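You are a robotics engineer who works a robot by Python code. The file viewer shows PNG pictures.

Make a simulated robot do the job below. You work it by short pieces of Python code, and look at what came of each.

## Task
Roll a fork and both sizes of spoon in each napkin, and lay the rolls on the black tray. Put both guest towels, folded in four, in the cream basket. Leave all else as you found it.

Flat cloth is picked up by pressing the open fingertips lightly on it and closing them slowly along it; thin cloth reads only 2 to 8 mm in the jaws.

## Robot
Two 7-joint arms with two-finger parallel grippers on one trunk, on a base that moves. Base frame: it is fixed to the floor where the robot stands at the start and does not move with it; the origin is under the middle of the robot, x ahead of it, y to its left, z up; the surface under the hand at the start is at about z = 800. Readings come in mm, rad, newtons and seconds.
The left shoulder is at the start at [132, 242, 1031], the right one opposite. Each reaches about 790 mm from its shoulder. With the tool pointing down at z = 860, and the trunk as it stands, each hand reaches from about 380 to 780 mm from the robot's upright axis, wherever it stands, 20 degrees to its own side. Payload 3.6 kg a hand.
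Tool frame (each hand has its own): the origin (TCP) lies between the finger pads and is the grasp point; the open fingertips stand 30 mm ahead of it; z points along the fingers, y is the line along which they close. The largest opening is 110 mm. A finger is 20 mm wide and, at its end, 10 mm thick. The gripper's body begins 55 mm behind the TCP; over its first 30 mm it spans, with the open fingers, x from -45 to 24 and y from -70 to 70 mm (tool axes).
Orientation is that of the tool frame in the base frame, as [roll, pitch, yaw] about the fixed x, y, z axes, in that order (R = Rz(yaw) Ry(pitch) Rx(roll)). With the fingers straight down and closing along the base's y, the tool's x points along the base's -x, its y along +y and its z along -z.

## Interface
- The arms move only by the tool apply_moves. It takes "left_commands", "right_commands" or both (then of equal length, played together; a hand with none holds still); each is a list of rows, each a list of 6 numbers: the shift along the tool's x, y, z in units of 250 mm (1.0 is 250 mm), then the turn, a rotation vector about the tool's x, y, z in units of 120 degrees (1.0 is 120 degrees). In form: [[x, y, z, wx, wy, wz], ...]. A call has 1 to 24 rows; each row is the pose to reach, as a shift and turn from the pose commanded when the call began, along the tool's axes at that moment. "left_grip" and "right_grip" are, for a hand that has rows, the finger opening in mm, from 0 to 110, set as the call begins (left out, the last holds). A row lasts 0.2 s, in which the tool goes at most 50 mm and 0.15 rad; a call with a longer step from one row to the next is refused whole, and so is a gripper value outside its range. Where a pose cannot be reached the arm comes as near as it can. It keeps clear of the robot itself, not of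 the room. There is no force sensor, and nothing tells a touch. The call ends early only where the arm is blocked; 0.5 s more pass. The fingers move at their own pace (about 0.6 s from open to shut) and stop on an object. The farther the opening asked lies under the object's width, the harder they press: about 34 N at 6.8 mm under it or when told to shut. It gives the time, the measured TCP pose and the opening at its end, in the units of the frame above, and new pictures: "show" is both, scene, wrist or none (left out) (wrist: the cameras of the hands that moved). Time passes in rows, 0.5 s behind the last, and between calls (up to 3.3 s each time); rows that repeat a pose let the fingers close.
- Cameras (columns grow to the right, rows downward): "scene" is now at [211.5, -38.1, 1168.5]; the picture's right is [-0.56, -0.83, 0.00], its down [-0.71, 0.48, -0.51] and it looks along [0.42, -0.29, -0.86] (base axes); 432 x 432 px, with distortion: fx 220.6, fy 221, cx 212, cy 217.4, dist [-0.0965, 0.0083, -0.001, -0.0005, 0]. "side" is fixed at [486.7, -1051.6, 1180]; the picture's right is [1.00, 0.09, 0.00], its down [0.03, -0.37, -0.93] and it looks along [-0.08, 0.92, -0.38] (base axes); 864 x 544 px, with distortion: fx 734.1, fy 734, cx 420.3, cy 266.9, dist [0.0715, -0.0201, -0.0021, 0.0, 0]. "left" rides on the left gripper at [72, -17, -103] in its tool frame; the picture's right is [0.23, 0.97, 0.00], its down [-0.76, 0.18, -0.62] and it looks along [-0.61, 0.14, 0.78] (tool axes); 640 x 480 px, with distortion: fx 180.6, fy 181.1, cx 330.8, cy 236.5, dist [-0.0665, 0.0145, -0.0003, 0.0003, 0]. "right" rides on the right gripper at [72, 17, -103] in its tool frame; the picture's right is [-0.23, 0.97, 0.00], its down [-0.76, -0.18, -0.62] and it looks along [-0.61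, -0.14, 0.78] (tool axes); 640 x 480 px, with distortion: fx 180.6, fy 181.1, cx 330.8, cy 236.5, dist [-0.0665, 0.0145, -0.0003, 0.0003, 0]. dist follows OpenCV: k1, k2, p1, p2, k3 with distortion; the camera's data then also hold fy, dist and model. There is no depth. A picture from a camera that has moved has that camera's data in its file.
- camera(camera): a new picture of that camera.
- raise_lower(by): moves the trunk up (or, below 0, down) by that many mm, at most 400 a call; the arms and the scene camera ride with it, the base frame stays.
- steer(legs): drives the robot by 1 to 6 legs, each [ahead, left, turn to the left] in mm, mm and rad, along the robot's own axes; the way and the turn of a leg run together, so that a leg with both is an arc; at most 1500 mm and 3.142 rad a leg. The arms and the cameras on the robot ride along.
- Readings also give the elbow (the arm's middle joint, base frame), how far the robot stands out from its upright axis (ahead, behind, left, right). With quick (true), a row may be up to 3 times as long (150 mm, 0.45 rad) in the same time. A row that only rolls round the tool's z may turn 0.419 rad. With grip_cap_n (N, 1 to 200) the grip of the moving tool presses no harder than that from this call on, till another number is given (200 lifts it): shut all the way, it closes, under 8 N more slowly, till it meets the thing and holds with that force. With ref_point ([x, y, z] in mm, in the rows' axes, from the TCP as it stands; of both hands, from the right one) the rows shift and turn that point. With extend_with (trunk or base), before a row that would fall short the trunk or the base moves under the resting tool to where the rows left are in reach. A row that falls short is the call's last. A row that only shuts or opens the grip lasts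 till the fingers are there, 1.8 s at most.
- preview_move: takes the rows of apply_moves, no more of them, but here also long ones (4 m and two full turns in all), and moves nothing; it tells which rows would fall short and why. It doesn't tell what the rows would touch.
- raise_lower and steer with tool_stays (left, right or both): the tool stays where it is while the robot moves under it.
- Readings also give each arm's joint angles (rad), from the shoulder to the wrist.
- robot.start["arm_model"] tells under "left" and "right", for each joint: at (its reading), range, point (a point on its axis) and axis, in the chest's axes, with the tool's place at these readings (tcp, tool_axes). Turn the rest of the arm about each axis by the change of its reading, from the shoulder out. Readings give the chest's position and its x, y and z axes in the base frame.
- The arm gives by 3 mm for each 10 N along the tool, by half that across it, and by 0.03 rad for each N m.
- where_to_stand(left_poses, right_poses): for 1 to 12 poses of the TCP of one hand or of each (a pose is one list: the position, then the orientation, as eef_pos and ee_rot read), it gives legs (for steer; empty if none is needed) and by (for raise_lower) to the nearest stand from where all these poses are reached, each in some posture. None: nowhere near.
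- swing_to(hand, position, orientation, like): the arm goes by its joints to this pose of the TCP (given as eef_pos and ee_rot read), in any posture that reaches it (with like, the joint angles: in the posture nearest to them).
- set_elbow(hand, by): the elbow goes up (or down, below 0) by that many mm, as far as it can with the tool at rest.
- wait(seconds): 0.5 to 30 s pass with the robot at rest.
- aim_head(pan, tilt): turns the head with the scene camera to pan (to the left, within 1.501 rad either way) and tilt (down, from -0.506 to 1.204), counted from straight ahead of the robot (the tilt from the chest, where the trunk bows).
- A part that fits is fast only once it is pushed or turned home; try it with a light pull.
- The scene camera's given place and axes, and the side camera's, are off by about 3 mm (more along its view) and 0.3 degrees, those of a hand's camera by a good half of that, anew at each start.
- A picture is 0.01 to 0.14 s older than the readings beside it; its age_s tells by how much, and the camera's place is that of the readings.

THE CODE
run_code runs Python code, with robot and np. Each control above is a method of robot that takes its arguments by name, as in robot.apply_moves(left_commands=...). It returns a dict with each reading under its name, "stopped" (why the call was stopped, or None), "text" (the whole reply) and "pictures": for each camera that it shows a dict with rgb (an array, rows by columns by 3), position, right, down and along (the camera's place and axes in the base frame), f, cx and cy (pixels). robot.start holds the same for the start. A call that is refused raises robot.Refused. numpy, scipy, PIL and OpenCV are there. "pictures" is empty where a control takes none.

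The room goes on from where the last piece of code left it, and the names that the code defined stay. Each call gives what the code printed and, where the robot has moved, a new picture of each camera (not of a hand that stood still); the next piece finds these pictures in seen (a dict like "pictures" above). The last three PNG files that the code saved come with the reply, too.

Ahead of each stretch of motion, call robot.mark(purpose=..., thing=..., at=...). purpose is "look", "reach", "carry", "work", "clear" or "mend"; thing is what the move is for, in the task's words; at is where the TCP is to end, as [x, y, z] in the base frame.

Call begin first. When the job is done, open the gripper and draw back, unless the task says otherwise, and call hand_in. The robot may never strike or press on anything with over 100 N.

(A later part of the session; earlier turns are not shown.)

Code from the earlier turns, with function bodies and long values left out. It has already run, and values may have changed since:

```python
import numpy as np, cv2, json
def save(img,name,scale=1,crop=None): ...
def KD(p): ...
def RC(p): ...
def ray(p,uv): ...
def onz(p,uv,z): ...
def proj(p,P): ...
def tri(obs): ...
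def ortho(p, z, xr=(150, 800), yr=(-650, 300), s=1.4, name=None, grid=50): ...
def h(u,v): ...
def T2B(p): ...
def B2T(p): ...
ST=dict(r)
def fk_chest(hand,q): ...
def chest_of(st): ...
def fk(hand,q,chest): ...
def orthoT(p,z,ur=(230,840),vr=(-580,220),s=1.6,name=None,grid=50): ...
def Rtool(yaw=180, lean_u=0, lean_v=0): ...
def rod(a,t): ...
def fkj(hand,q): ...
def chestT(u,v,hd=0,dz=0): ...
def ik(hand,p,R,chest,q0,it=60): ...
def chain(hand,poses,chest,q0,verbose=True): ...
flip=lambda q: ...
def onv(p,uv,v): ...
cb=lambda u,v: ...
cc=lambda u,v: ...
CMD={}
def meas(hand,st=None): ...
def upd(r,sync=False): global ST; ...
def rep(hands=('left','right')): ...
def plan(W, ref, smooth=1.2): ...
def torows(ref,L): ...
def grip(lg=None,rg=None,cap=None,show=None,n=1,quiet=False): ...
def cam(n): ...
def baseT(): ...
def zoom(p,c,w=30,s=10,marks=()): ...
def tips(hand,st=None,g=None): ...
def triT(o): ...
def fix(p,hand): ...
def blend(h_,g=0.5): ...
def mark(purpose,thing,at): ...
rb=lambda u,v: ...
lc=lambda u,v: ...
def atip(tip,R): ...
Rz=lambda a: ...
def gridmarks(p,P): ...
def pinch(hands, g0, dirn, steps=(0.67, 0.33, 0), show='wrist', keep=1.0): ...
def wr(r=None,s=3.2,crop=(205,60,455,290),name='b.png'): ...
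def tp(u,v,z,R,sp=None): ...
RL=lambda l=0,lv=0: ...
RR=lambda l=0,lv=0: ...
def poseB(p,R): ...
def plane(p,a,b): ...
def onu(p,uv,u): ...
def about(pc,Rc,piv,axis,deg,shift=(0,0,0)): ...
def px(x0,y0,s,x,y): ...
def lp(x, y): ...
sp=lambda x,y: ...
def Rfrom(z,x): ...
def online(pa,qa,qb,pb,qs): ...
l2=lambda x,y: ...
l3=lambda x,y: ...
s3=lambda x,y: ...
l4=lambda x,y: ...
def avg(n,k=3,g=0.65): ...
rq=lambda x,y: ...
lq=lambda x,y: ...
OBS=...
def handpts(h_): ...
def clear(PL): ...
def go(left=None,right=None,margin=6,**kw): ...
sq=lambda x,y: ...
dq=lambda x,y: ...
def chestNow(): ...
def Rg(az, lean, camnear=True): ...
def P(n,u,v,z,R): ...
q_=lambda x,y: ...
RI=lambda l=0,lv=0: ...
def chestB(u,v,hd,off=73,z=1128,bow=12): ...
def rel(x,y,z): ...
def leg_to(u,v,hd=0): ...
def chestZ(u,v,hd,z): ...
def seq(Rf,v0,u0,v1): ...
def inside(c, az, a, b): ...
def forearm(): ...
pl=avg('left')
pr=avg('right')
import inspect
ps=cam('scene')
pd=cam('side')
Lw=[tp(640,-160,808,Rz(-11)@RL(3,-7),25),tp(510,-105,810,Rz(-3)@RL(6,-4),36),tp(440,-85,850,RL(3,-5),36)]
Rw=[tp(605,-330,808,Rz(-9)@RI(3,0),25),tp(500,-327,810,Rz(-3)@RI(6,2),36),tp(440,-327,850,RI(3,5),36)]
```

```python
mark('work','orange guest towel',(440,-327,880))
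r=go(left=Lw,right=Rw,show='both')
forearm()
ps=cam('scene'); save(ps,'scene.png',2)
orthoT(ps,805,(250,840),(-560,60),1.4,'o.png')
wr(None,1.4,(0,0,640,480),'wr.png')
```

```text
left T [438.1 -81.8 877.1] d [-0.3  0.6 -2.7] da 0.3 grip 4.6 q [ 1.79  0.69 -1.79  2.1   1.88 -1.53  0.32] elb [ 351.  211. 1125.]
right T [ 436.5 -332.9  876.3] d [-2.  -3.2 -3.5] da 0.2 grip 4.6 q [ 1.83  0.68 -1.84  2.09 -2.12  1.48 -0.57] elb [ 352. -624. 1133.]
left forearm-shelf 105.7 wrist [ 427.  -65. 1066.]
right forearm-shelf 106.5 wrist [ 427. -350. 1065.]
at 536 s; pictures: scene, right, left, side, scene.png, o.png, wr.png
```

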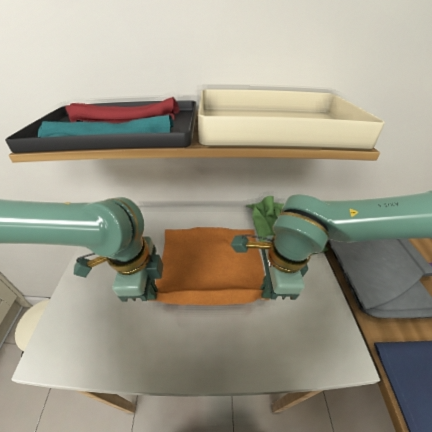

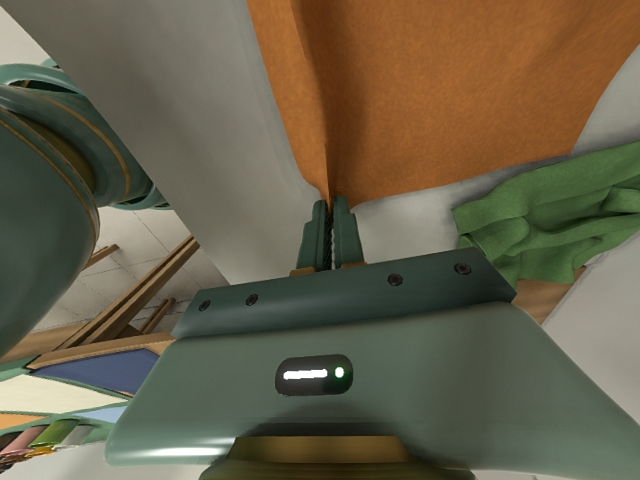

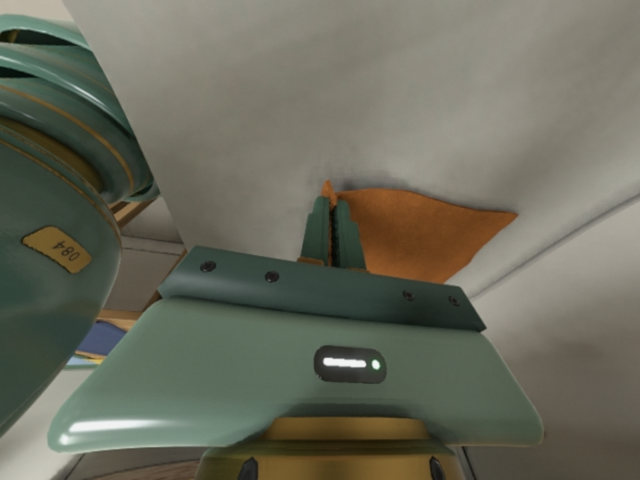

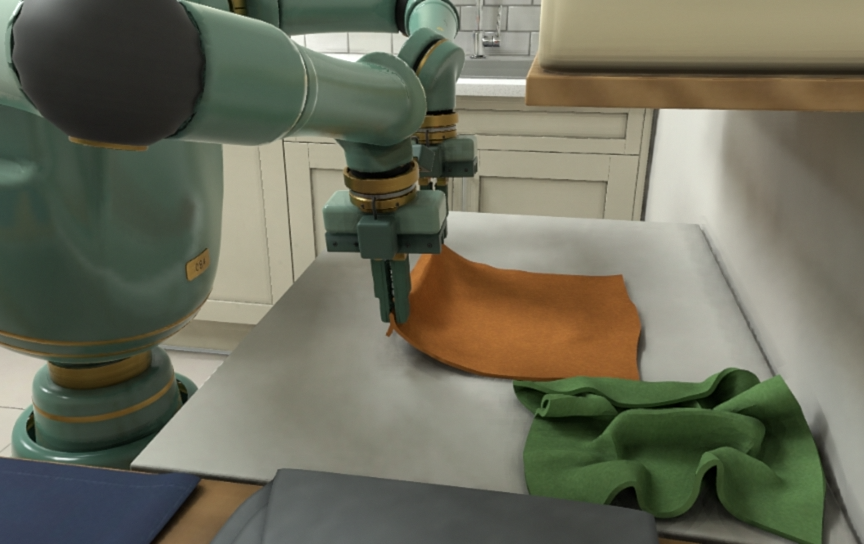

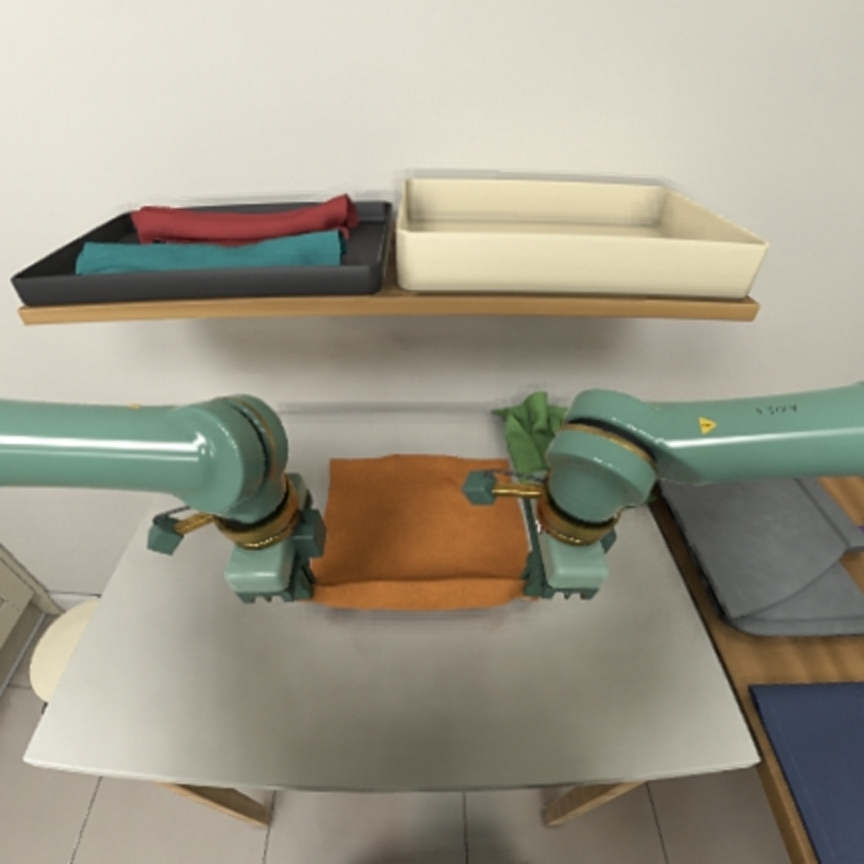

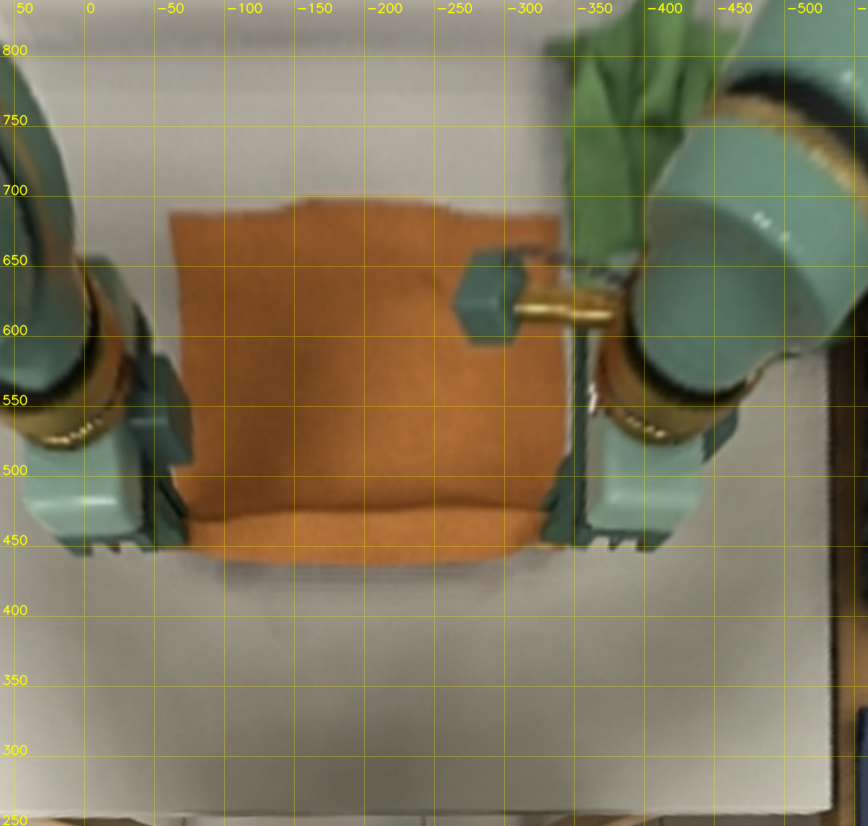

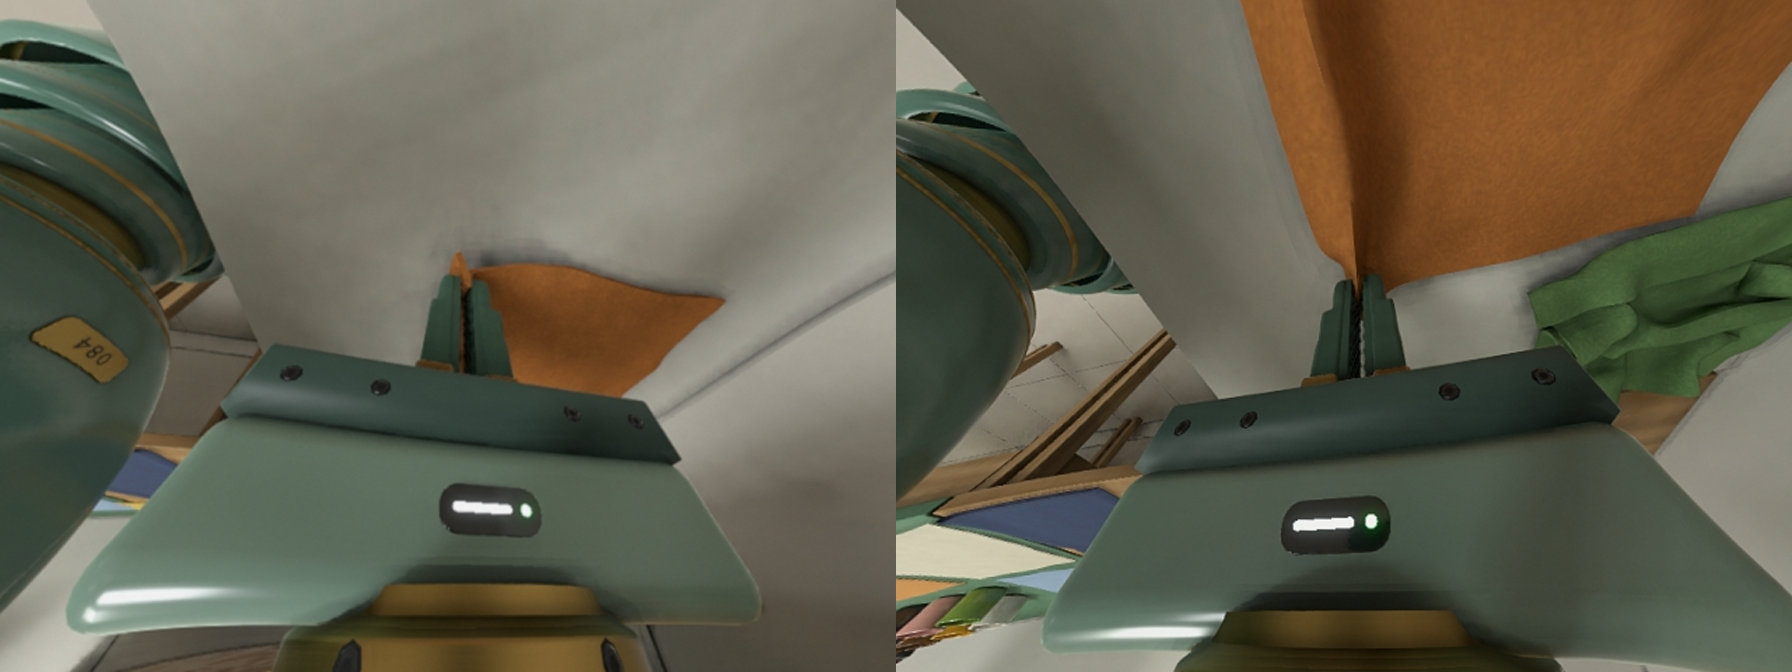

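```python
pl=cam('left');pr=cam('right');pd=cam('side')
print('far-left',B2T(onz(pl,(518,213),802)),B2T(onz(pd,(622,275),802)))
print('far-right',B2T(onz(pr,(573,152),802)),B2T(onz(pd,(639,379),802)))
for h_ in('left','right'):
    print(h_,np.array([B2T(x) for x in tips(h_)]).mean(0))
save(pd,'a.png',4,(360,230,680,400))
save(pr,'b.png',4,(240,0,480,260))
save(pl,'c.png',4,(280,150,540,290))
```

```text
far-left [689.58066829 -73.95473147 802.        ] [686.11407772 -59.09378135 802.        ]
far-right [ 695.63301027 -350.59355552  802.        ] [ 686.07720145 -330.30652027  802.        ]
left [439.87179891 -84.48298585 847.26827968]
right [ 438.0123074  -330.19322265  846.45849677]
at 536 s; pictures: a.png, b.png, c.png
```

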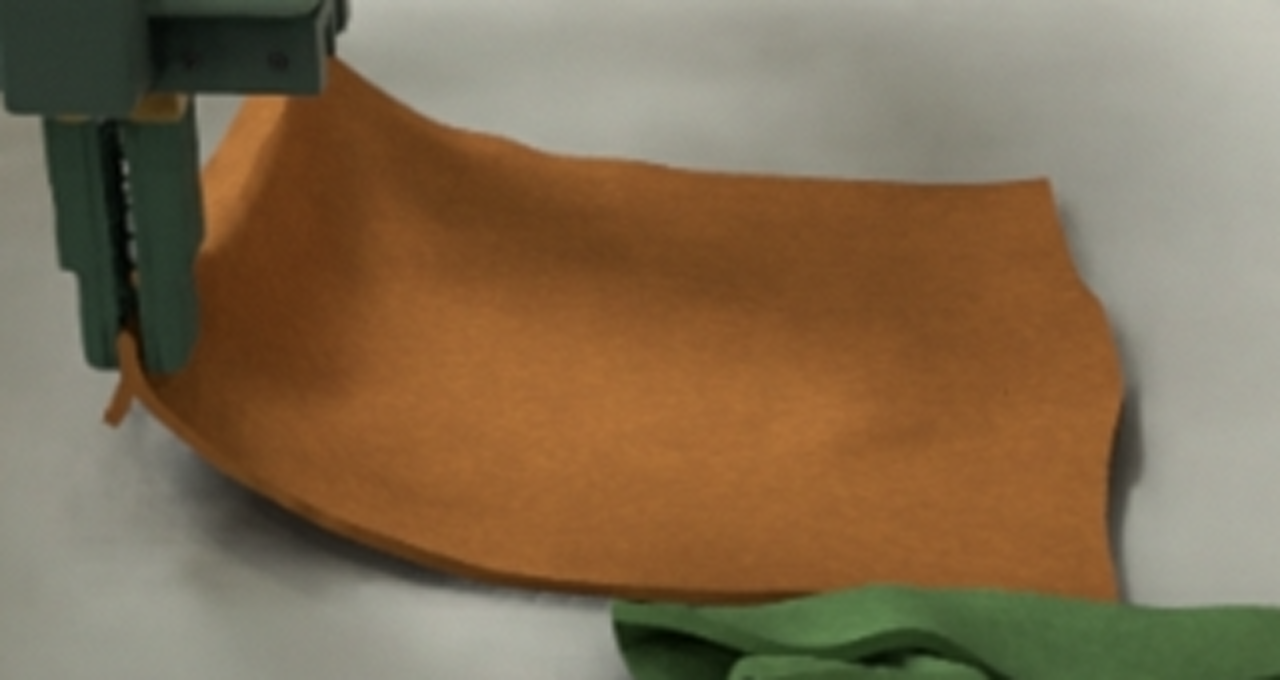

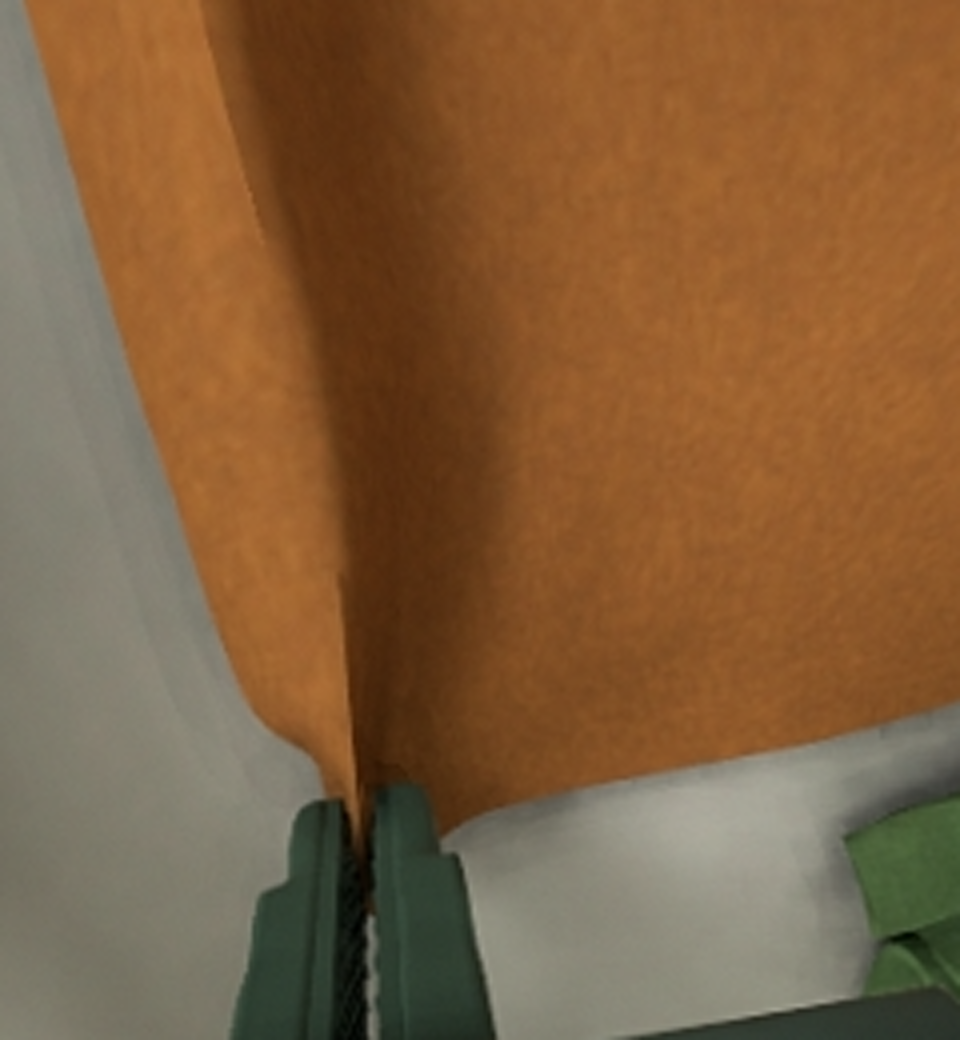

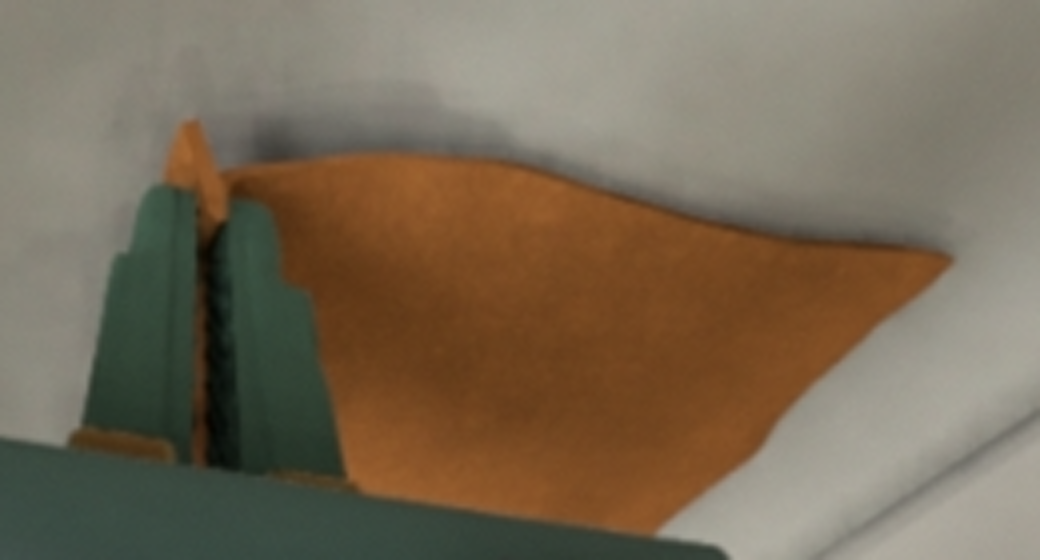

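```python
mark('work','orange guest towel',(438,-332,1127))
r=upd(robot.raise_lower(by=250),sync=True);rep();print(chestNow()[0])
ps=cam('scene'); save(ps,'scene.png',2)
```

```text
left T [ 439.9  -83.6 1126.1] d [0. 0. 0.] da 0.0 grip 4.6 q [ 1.58  0.62 -1.74  1.84  1.93 -1.55  0.12] elb [ 308.  193. 1370.]
right T [ 439.3 -329.5 1127.1] d [0. 0. 0.] da 0.0 grip 4.6 q [ 1.64  0.6  -1.81  1.83 -2.05  1.48 -0.76] elb [ 304. -603. 1380.]
[  14.41671337 -206.81974851 1378.6       ]
at 540 s; pictures: scene, right, left, side, scene.png
```

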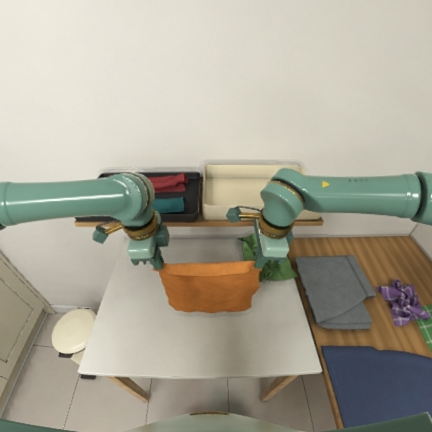

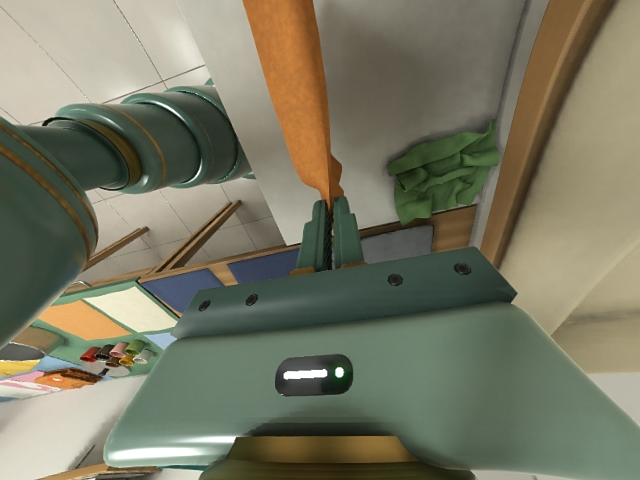

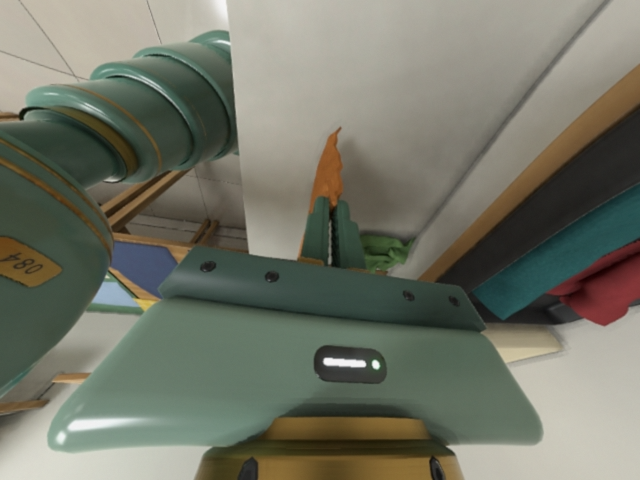

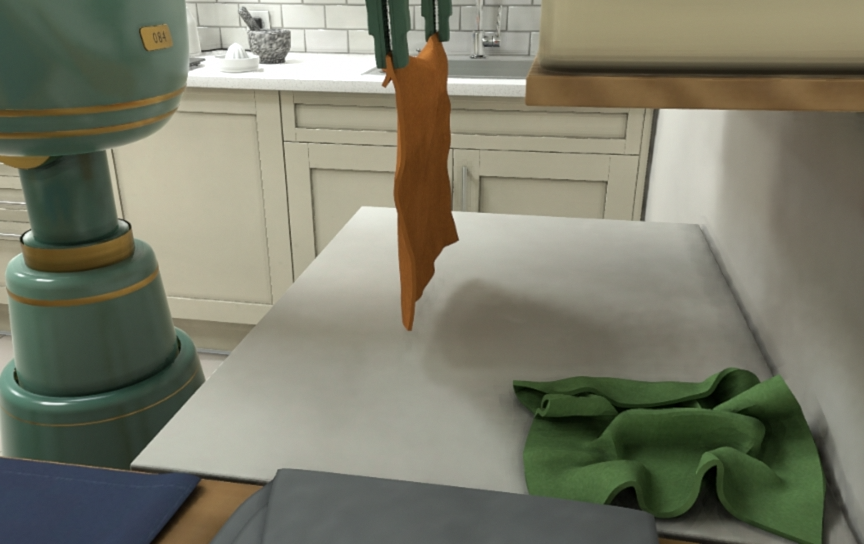

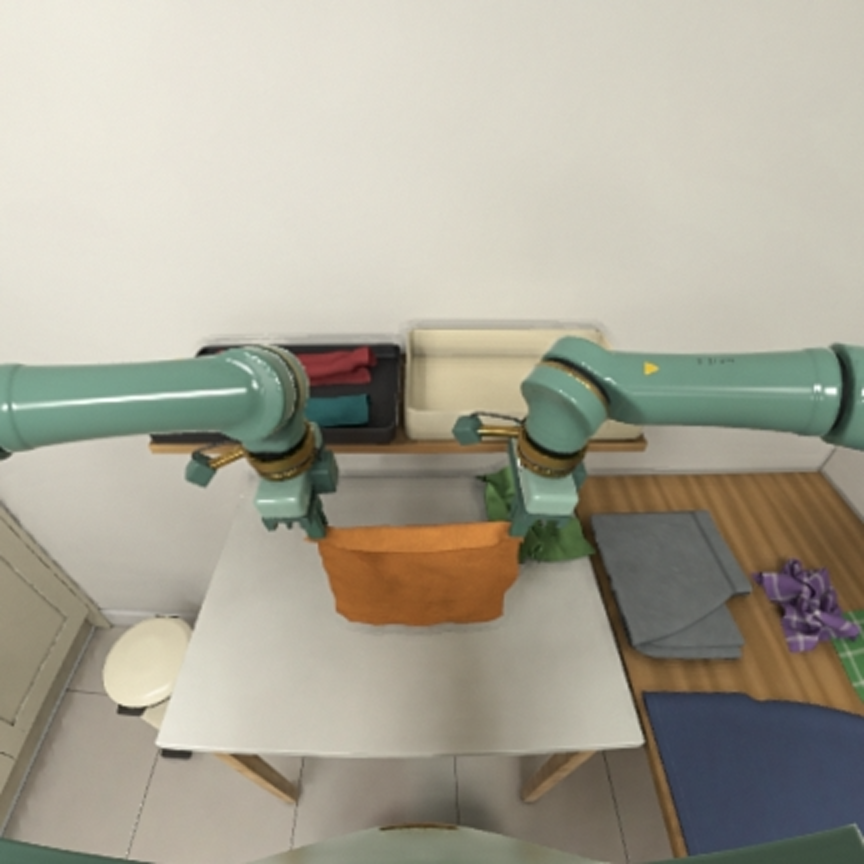

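```python
vl,vr_=-85,-328
def pair(L,vl,vr_):
    return ([tp(u,vl,z,RL(l,-lv),sp) for u,z,l,lv,sp in L],[tp(u,vr_,z,RI(l,lv),sp) for u,z,l,lv,sp in L])
Lw,Rw=pair([(262,1076,-8,2,30),(240,1034,-11,2,20),(372,1030,0,4,24),(465,905,3,4,22)],vl,vr_)
PL=go(left=Lw,right=Rw,dry=True)
print(robot.preview_move(left_commands=torows(CMD['left'],[w[:2] for w in Lw]),right_commands=torows(CMD['right'],[w[:2] for w in Rw]))['text'])
```

```text
clearance {'left': (61.5, 'wrist', 'tray front', 21), 'right': (62.5, 'wrist', 'shelf', 21)}
22 rows; every row is in reach
every row is in reach
at 541 s; pictures: scene, side
```

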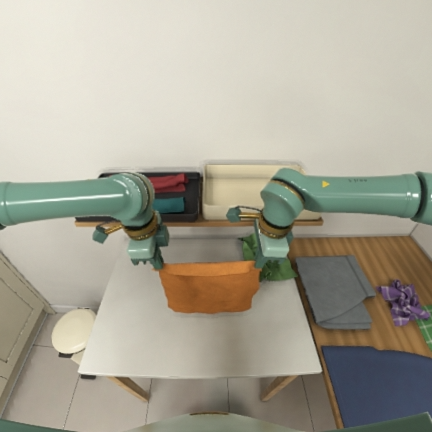

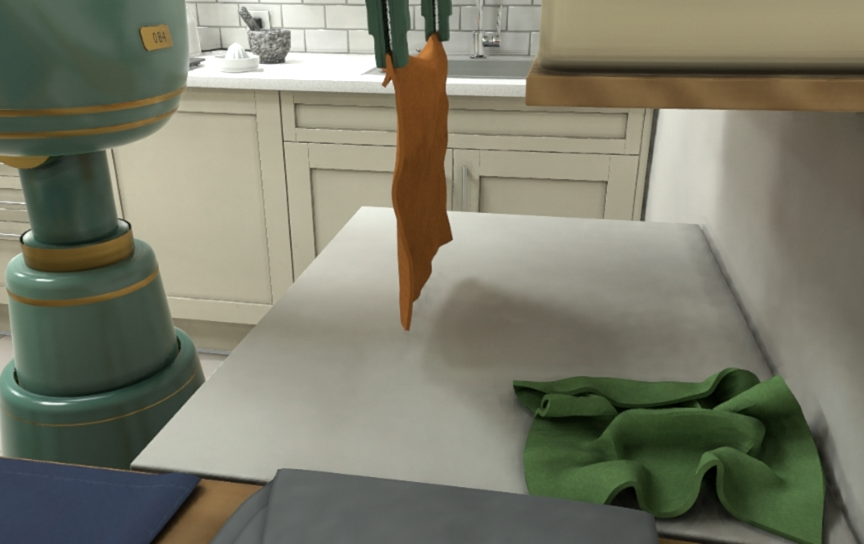

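```python
Lw,Rw=pair([(243,1078,-11,2,30),(234,1034,-13,2,16),(372,1030,0,4,24),(465,905,3,4,22)],vl,vr_)
mark('work','orange guest towel',(464,-330,935))
r=go(left=Lw,right=Rw,show='both')
ps=cam('scene'); save(ps,'scene.png',4,(90,200,340,400))
orthoT(ps,803,(250,640),(-460,40),2,'o.png')
```

```text
left T [459.4 -81.7 935.2] d [-4.   1.2  0.3] da 0.4 grip 4.5 q [ 1.19  0.44 -1.79  1.39  1.57 -1.24 -0.16] elb [ 301.  140. 1256.]
right T [ 463.3 -330.2  936.4] d [-0.1 -0.1  1.5] da 0.5 grip 4.5 q [ 1.26  0.41 -1.89  1.37 -2.16  1.16 -0.81] elb [ 310. -549. 1269.]
at 547 s; pictures: scene, right, left, side, scene.png, o.png
```

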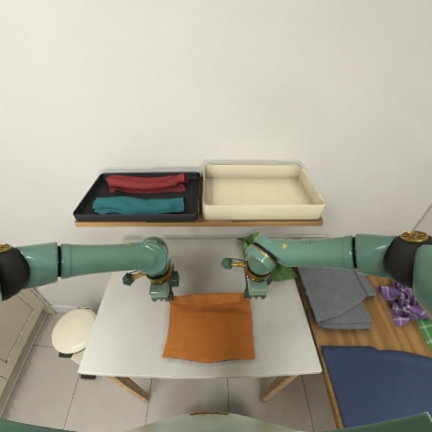

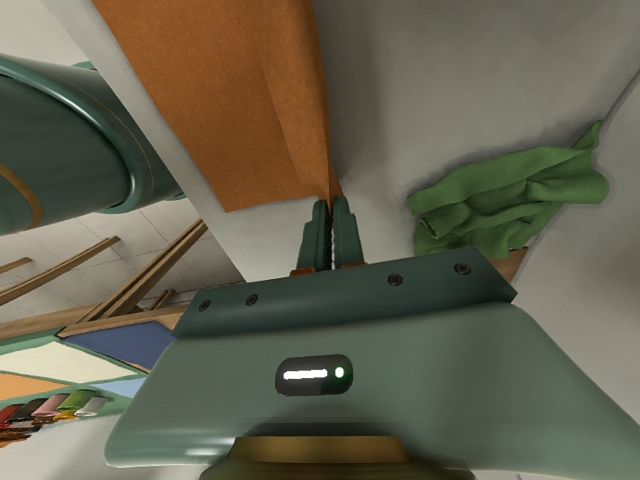

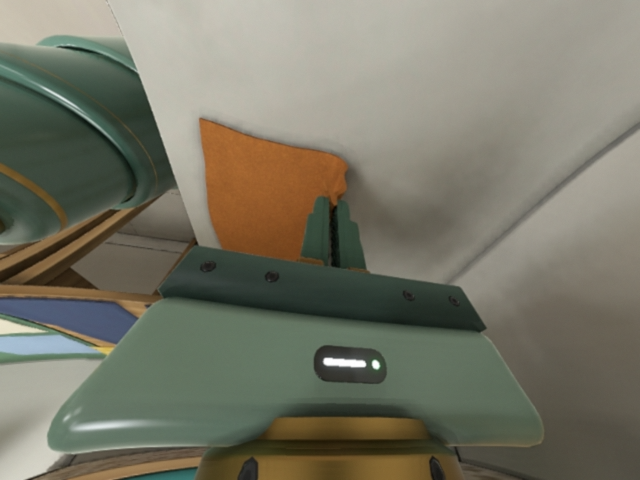

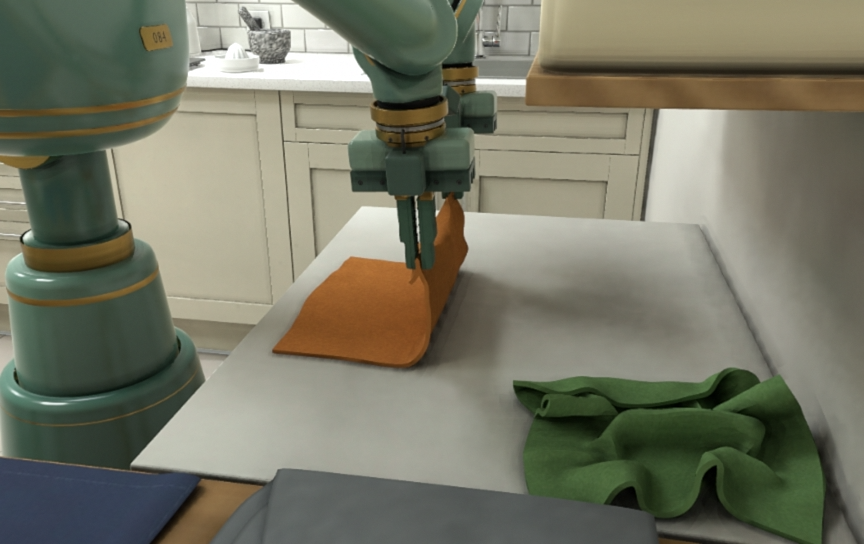

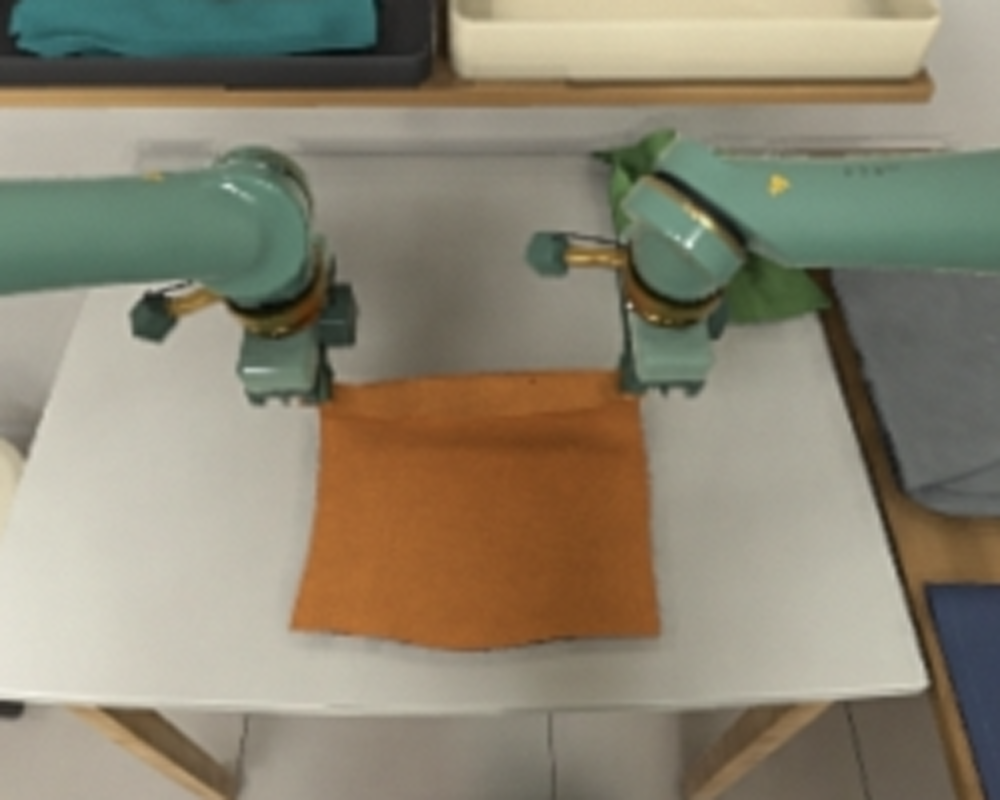

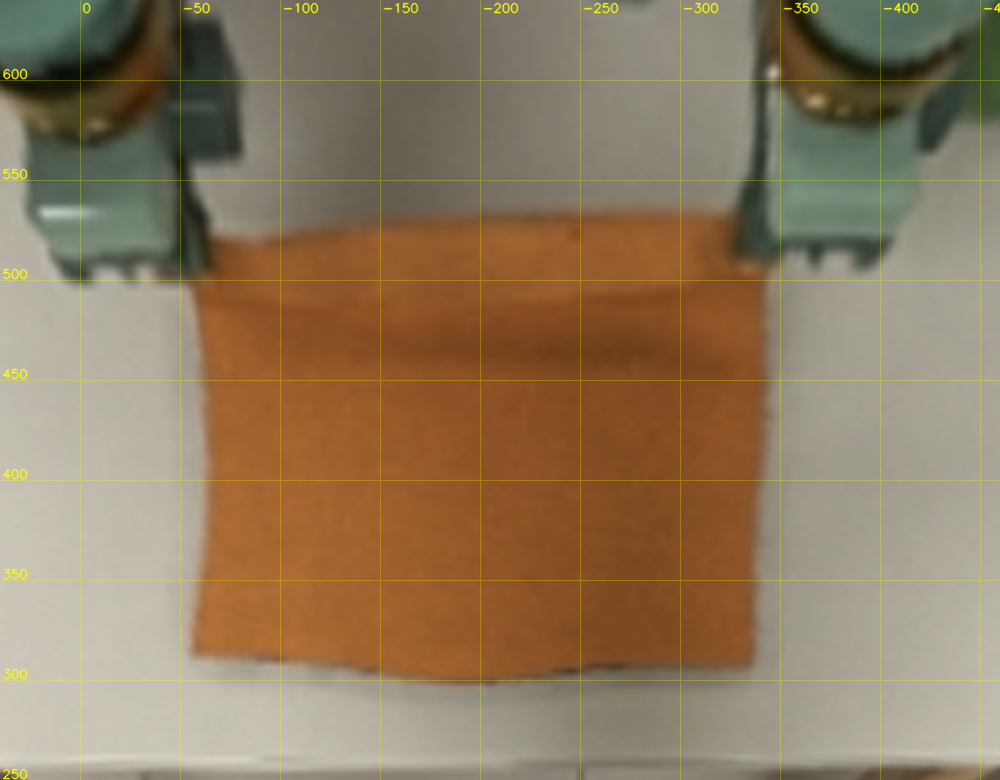

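```python
pl=cam('left');pr=cam('right');pd=cam('side')
print('L',B2T(onz(pl,(200,118),802)),B2T(onz(pd,(351,257),802)))
print('R',B2T(onz(pr,(224,212),802)),B2T(onz(pd,(273,351),802)))
save(pd,'a.png',4,(250,180,500,390))
```

```text
L [313.84098539 -65.095686   802.        ] [314.76982895 -62.78663373 802.        ]
R [ 301.30143095 -344.75368963  802.        ] [ 308.82359736 -344.44761862  802.        ]
at 547 s; pictures: a.png
```

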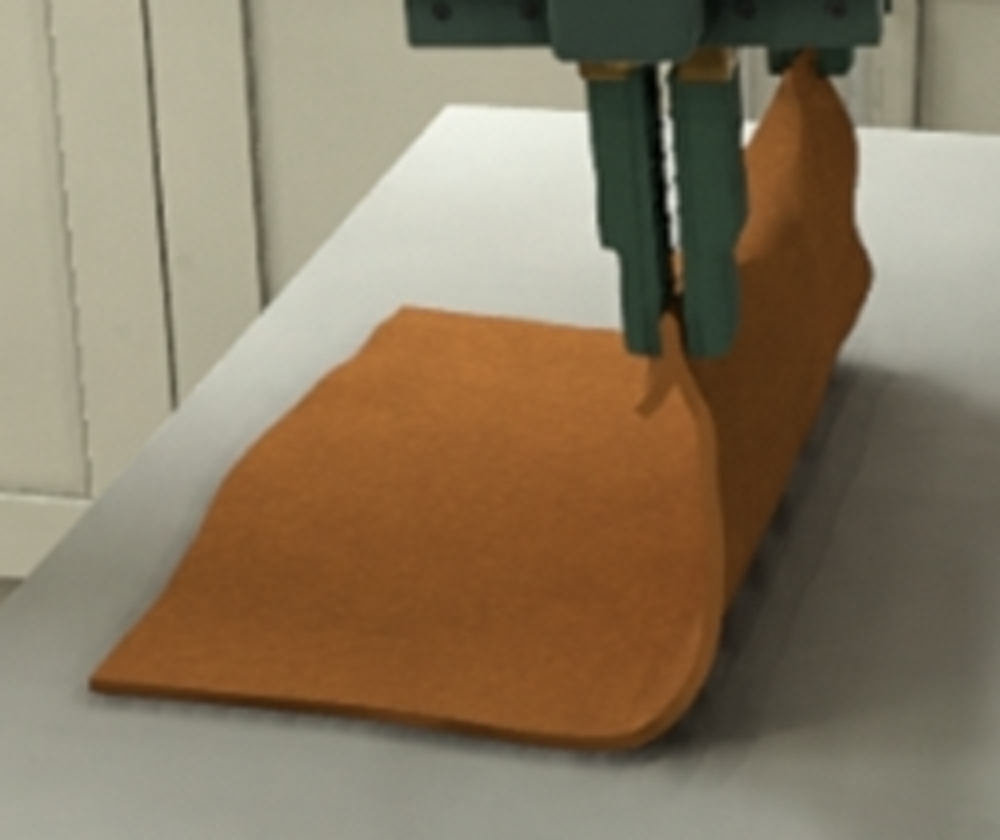

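```python
Lw=[tp(430,-83,868,RL(-6,-4),22),tp(385,-82,836,RL(-13,-3),18),tp(351,-82,821,RL(-18,-3),12)]
Rw=[tp(426,-328,868,RI(-6,4),22),tp(379,-328,836,RI(-13,3),18),tp(344,-327,821,RI(-18,3),12)]
mark('work','orange guest towel',(353,-329,850))
r=go(left=Lw,right=Rw,show='both')
ps=cam('scene'); pd=cam('side'); save(pd,'a.png',4,(230,200,480,390))
orthoT(ps,806,(250,640),(-460,40),2,'o.png')
wr(None,2.4,(150,40,470,300),'wr.png')
```

```text
left T [361.  -79.  848.6] d [ 0.8  1.5 -0.9] da 0.1 grip 4.5 q [ 0.99  0.36 -1.8   1.2   1.83 -1.33 -0.33] elb [ 277.  120. 1202.]
right T [ 352.2 -327.6  848.3] d [-1.1  0.9 -1.2] da 0.2 grip 4.5 q [ 1.06  0.34 -1.93  1.22 -1.95  1.24 -1.01] elb [ 285. -526. 1210.]
at 549 s; pictures: scene, right, left, side, a.png, o.png, wr.png
```

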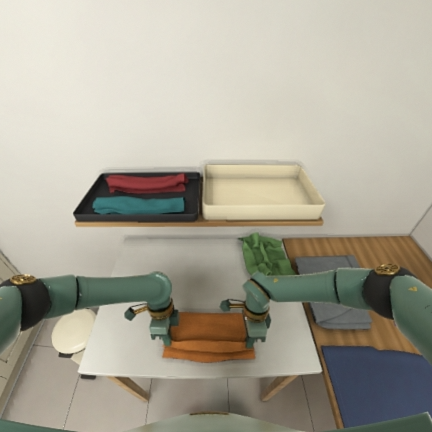

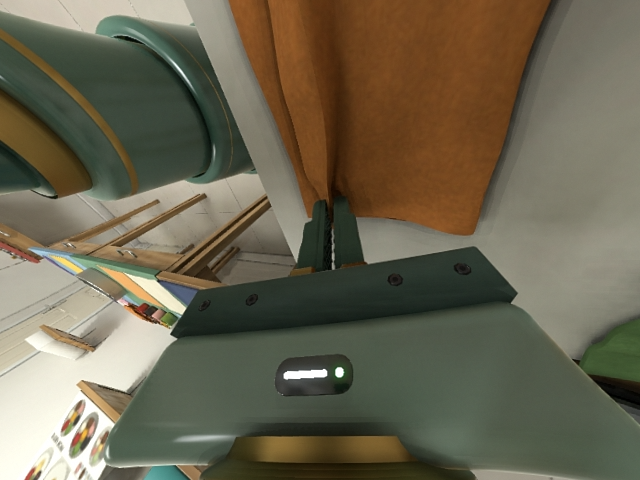

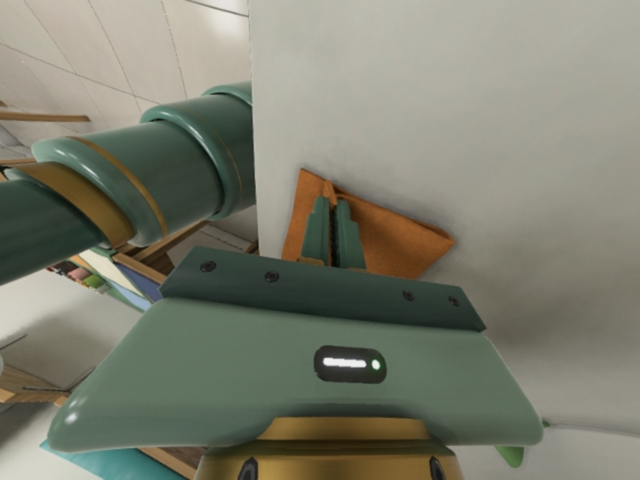

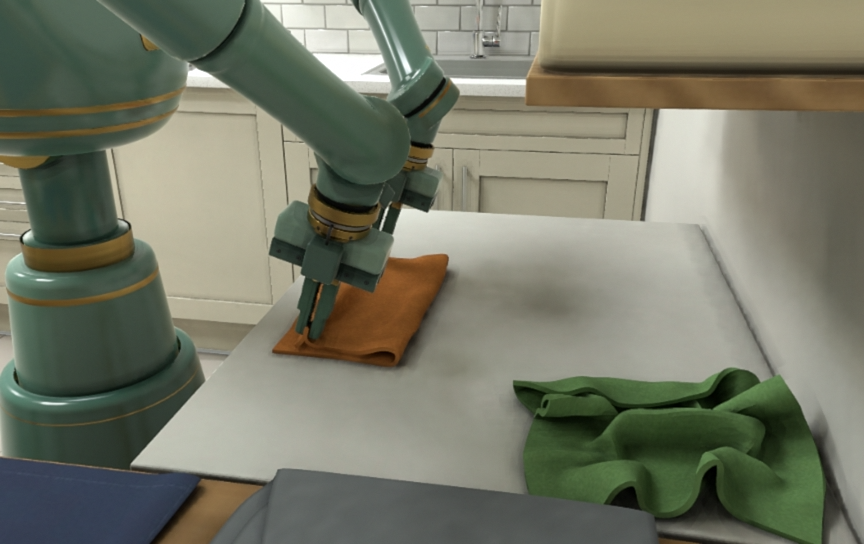

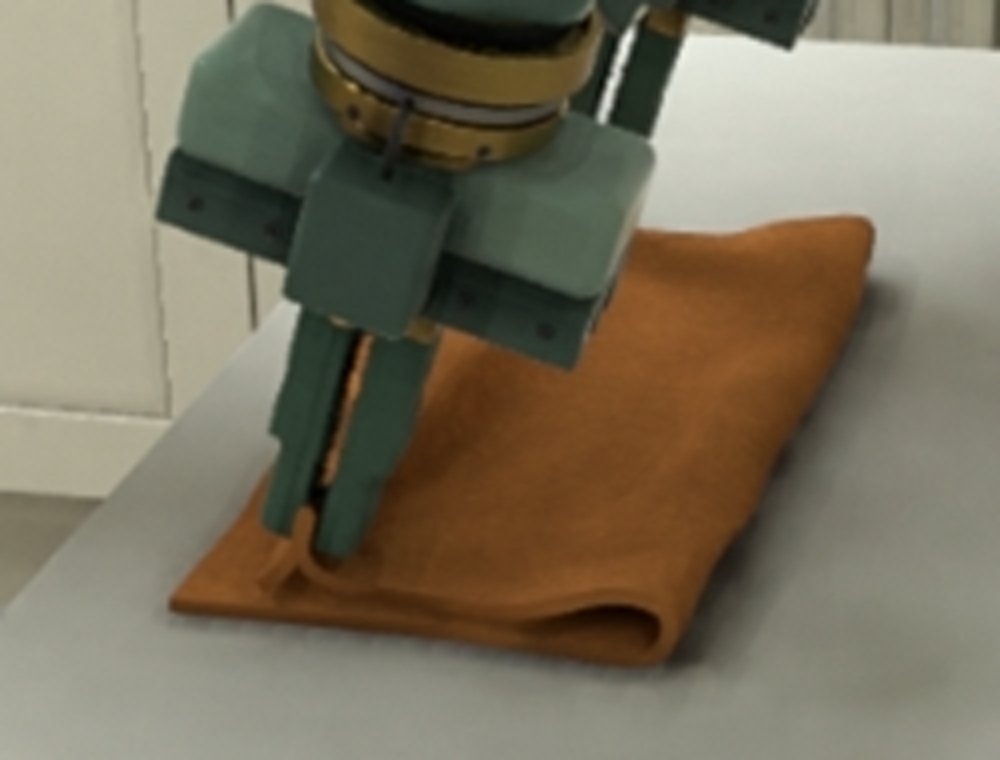

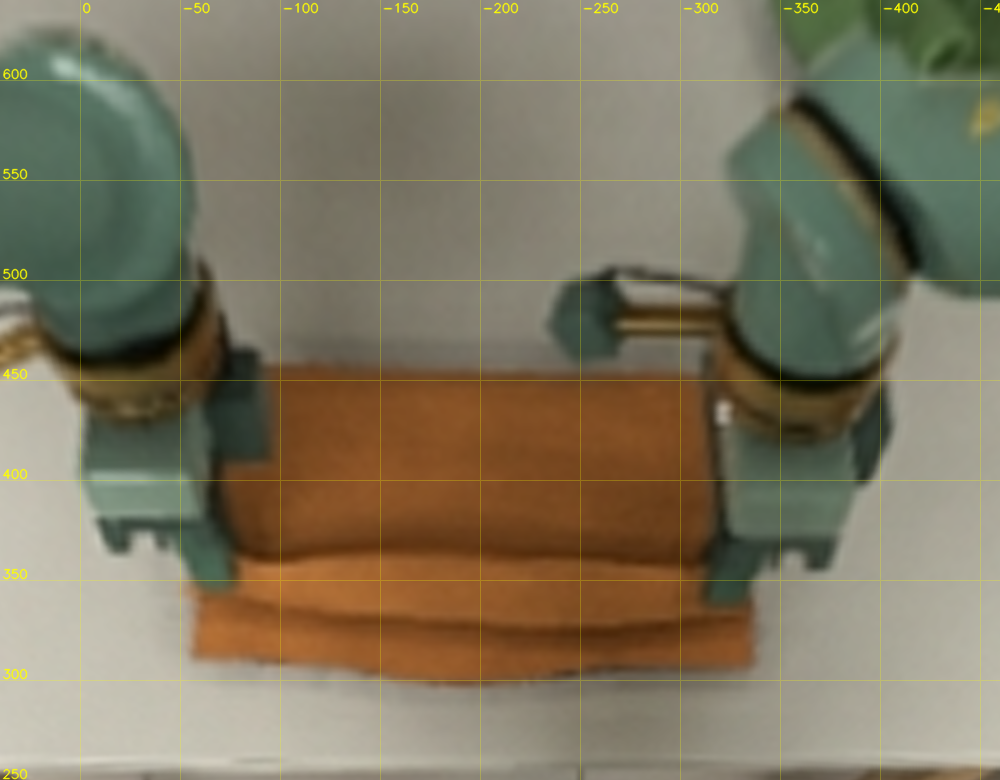

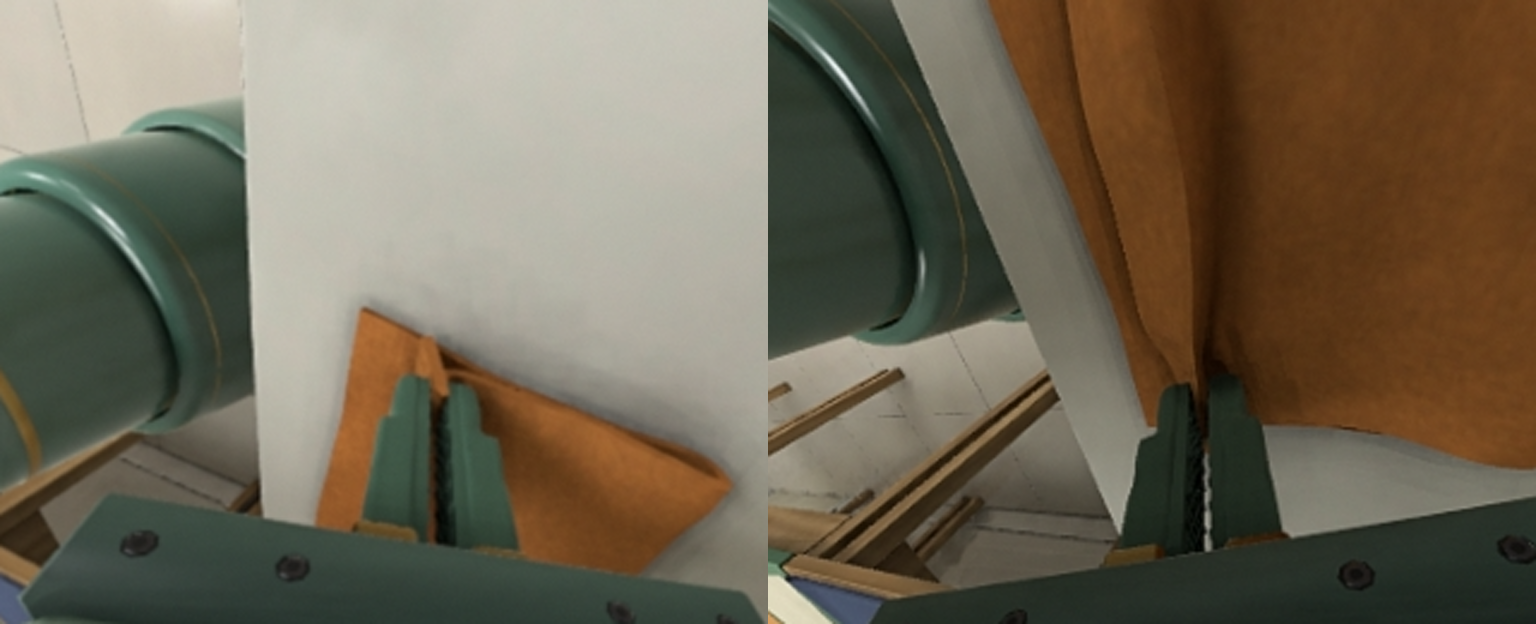

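```python
mark('clear','orange guest towel',(335,-335,885))
Lw=[tp(337,-82,824,RL(-18,-3),5),tp(332,-66,858,RL(-12,-3),18)]
Rw=[tp(331,-327,824,RI(-18,3),5),tp(326,-340,858,RI(-12,3),18)]
r=go(left=Lw,right=Rw,lg=40,rg=40,show='both',smooth=0.8)
ps=cam('scene'); pd=cam('side'); save(pd,'a.png',4,(230,200,480,390))
orthoT(ps,806,(250,640),(-460,40),2,'o.png')
wr(None,2.4,(150,40,470,300),'wr.png')
```

```text
left T [339.5 -64.3 888.9] d [1.3 0.2 1.6] da 0.2 grip 40.6 q [ 1.08  0.53 -1.86  1.56  1.66 -1.28 -0.1 ] elb [ 277.  169. 1229.]
right T [ 331.4 -342.   889. ] d [-0.8 -0.4  1.7] da 0.1 grip 40.3 q [ 1.14  0.49 -1.97  1.57 -2.13  1.2  -0.73] elb [ 287. -570. 1242.]
at 551 s; pictures: scene, right, left, side, a.png, o.png, wr.png
```

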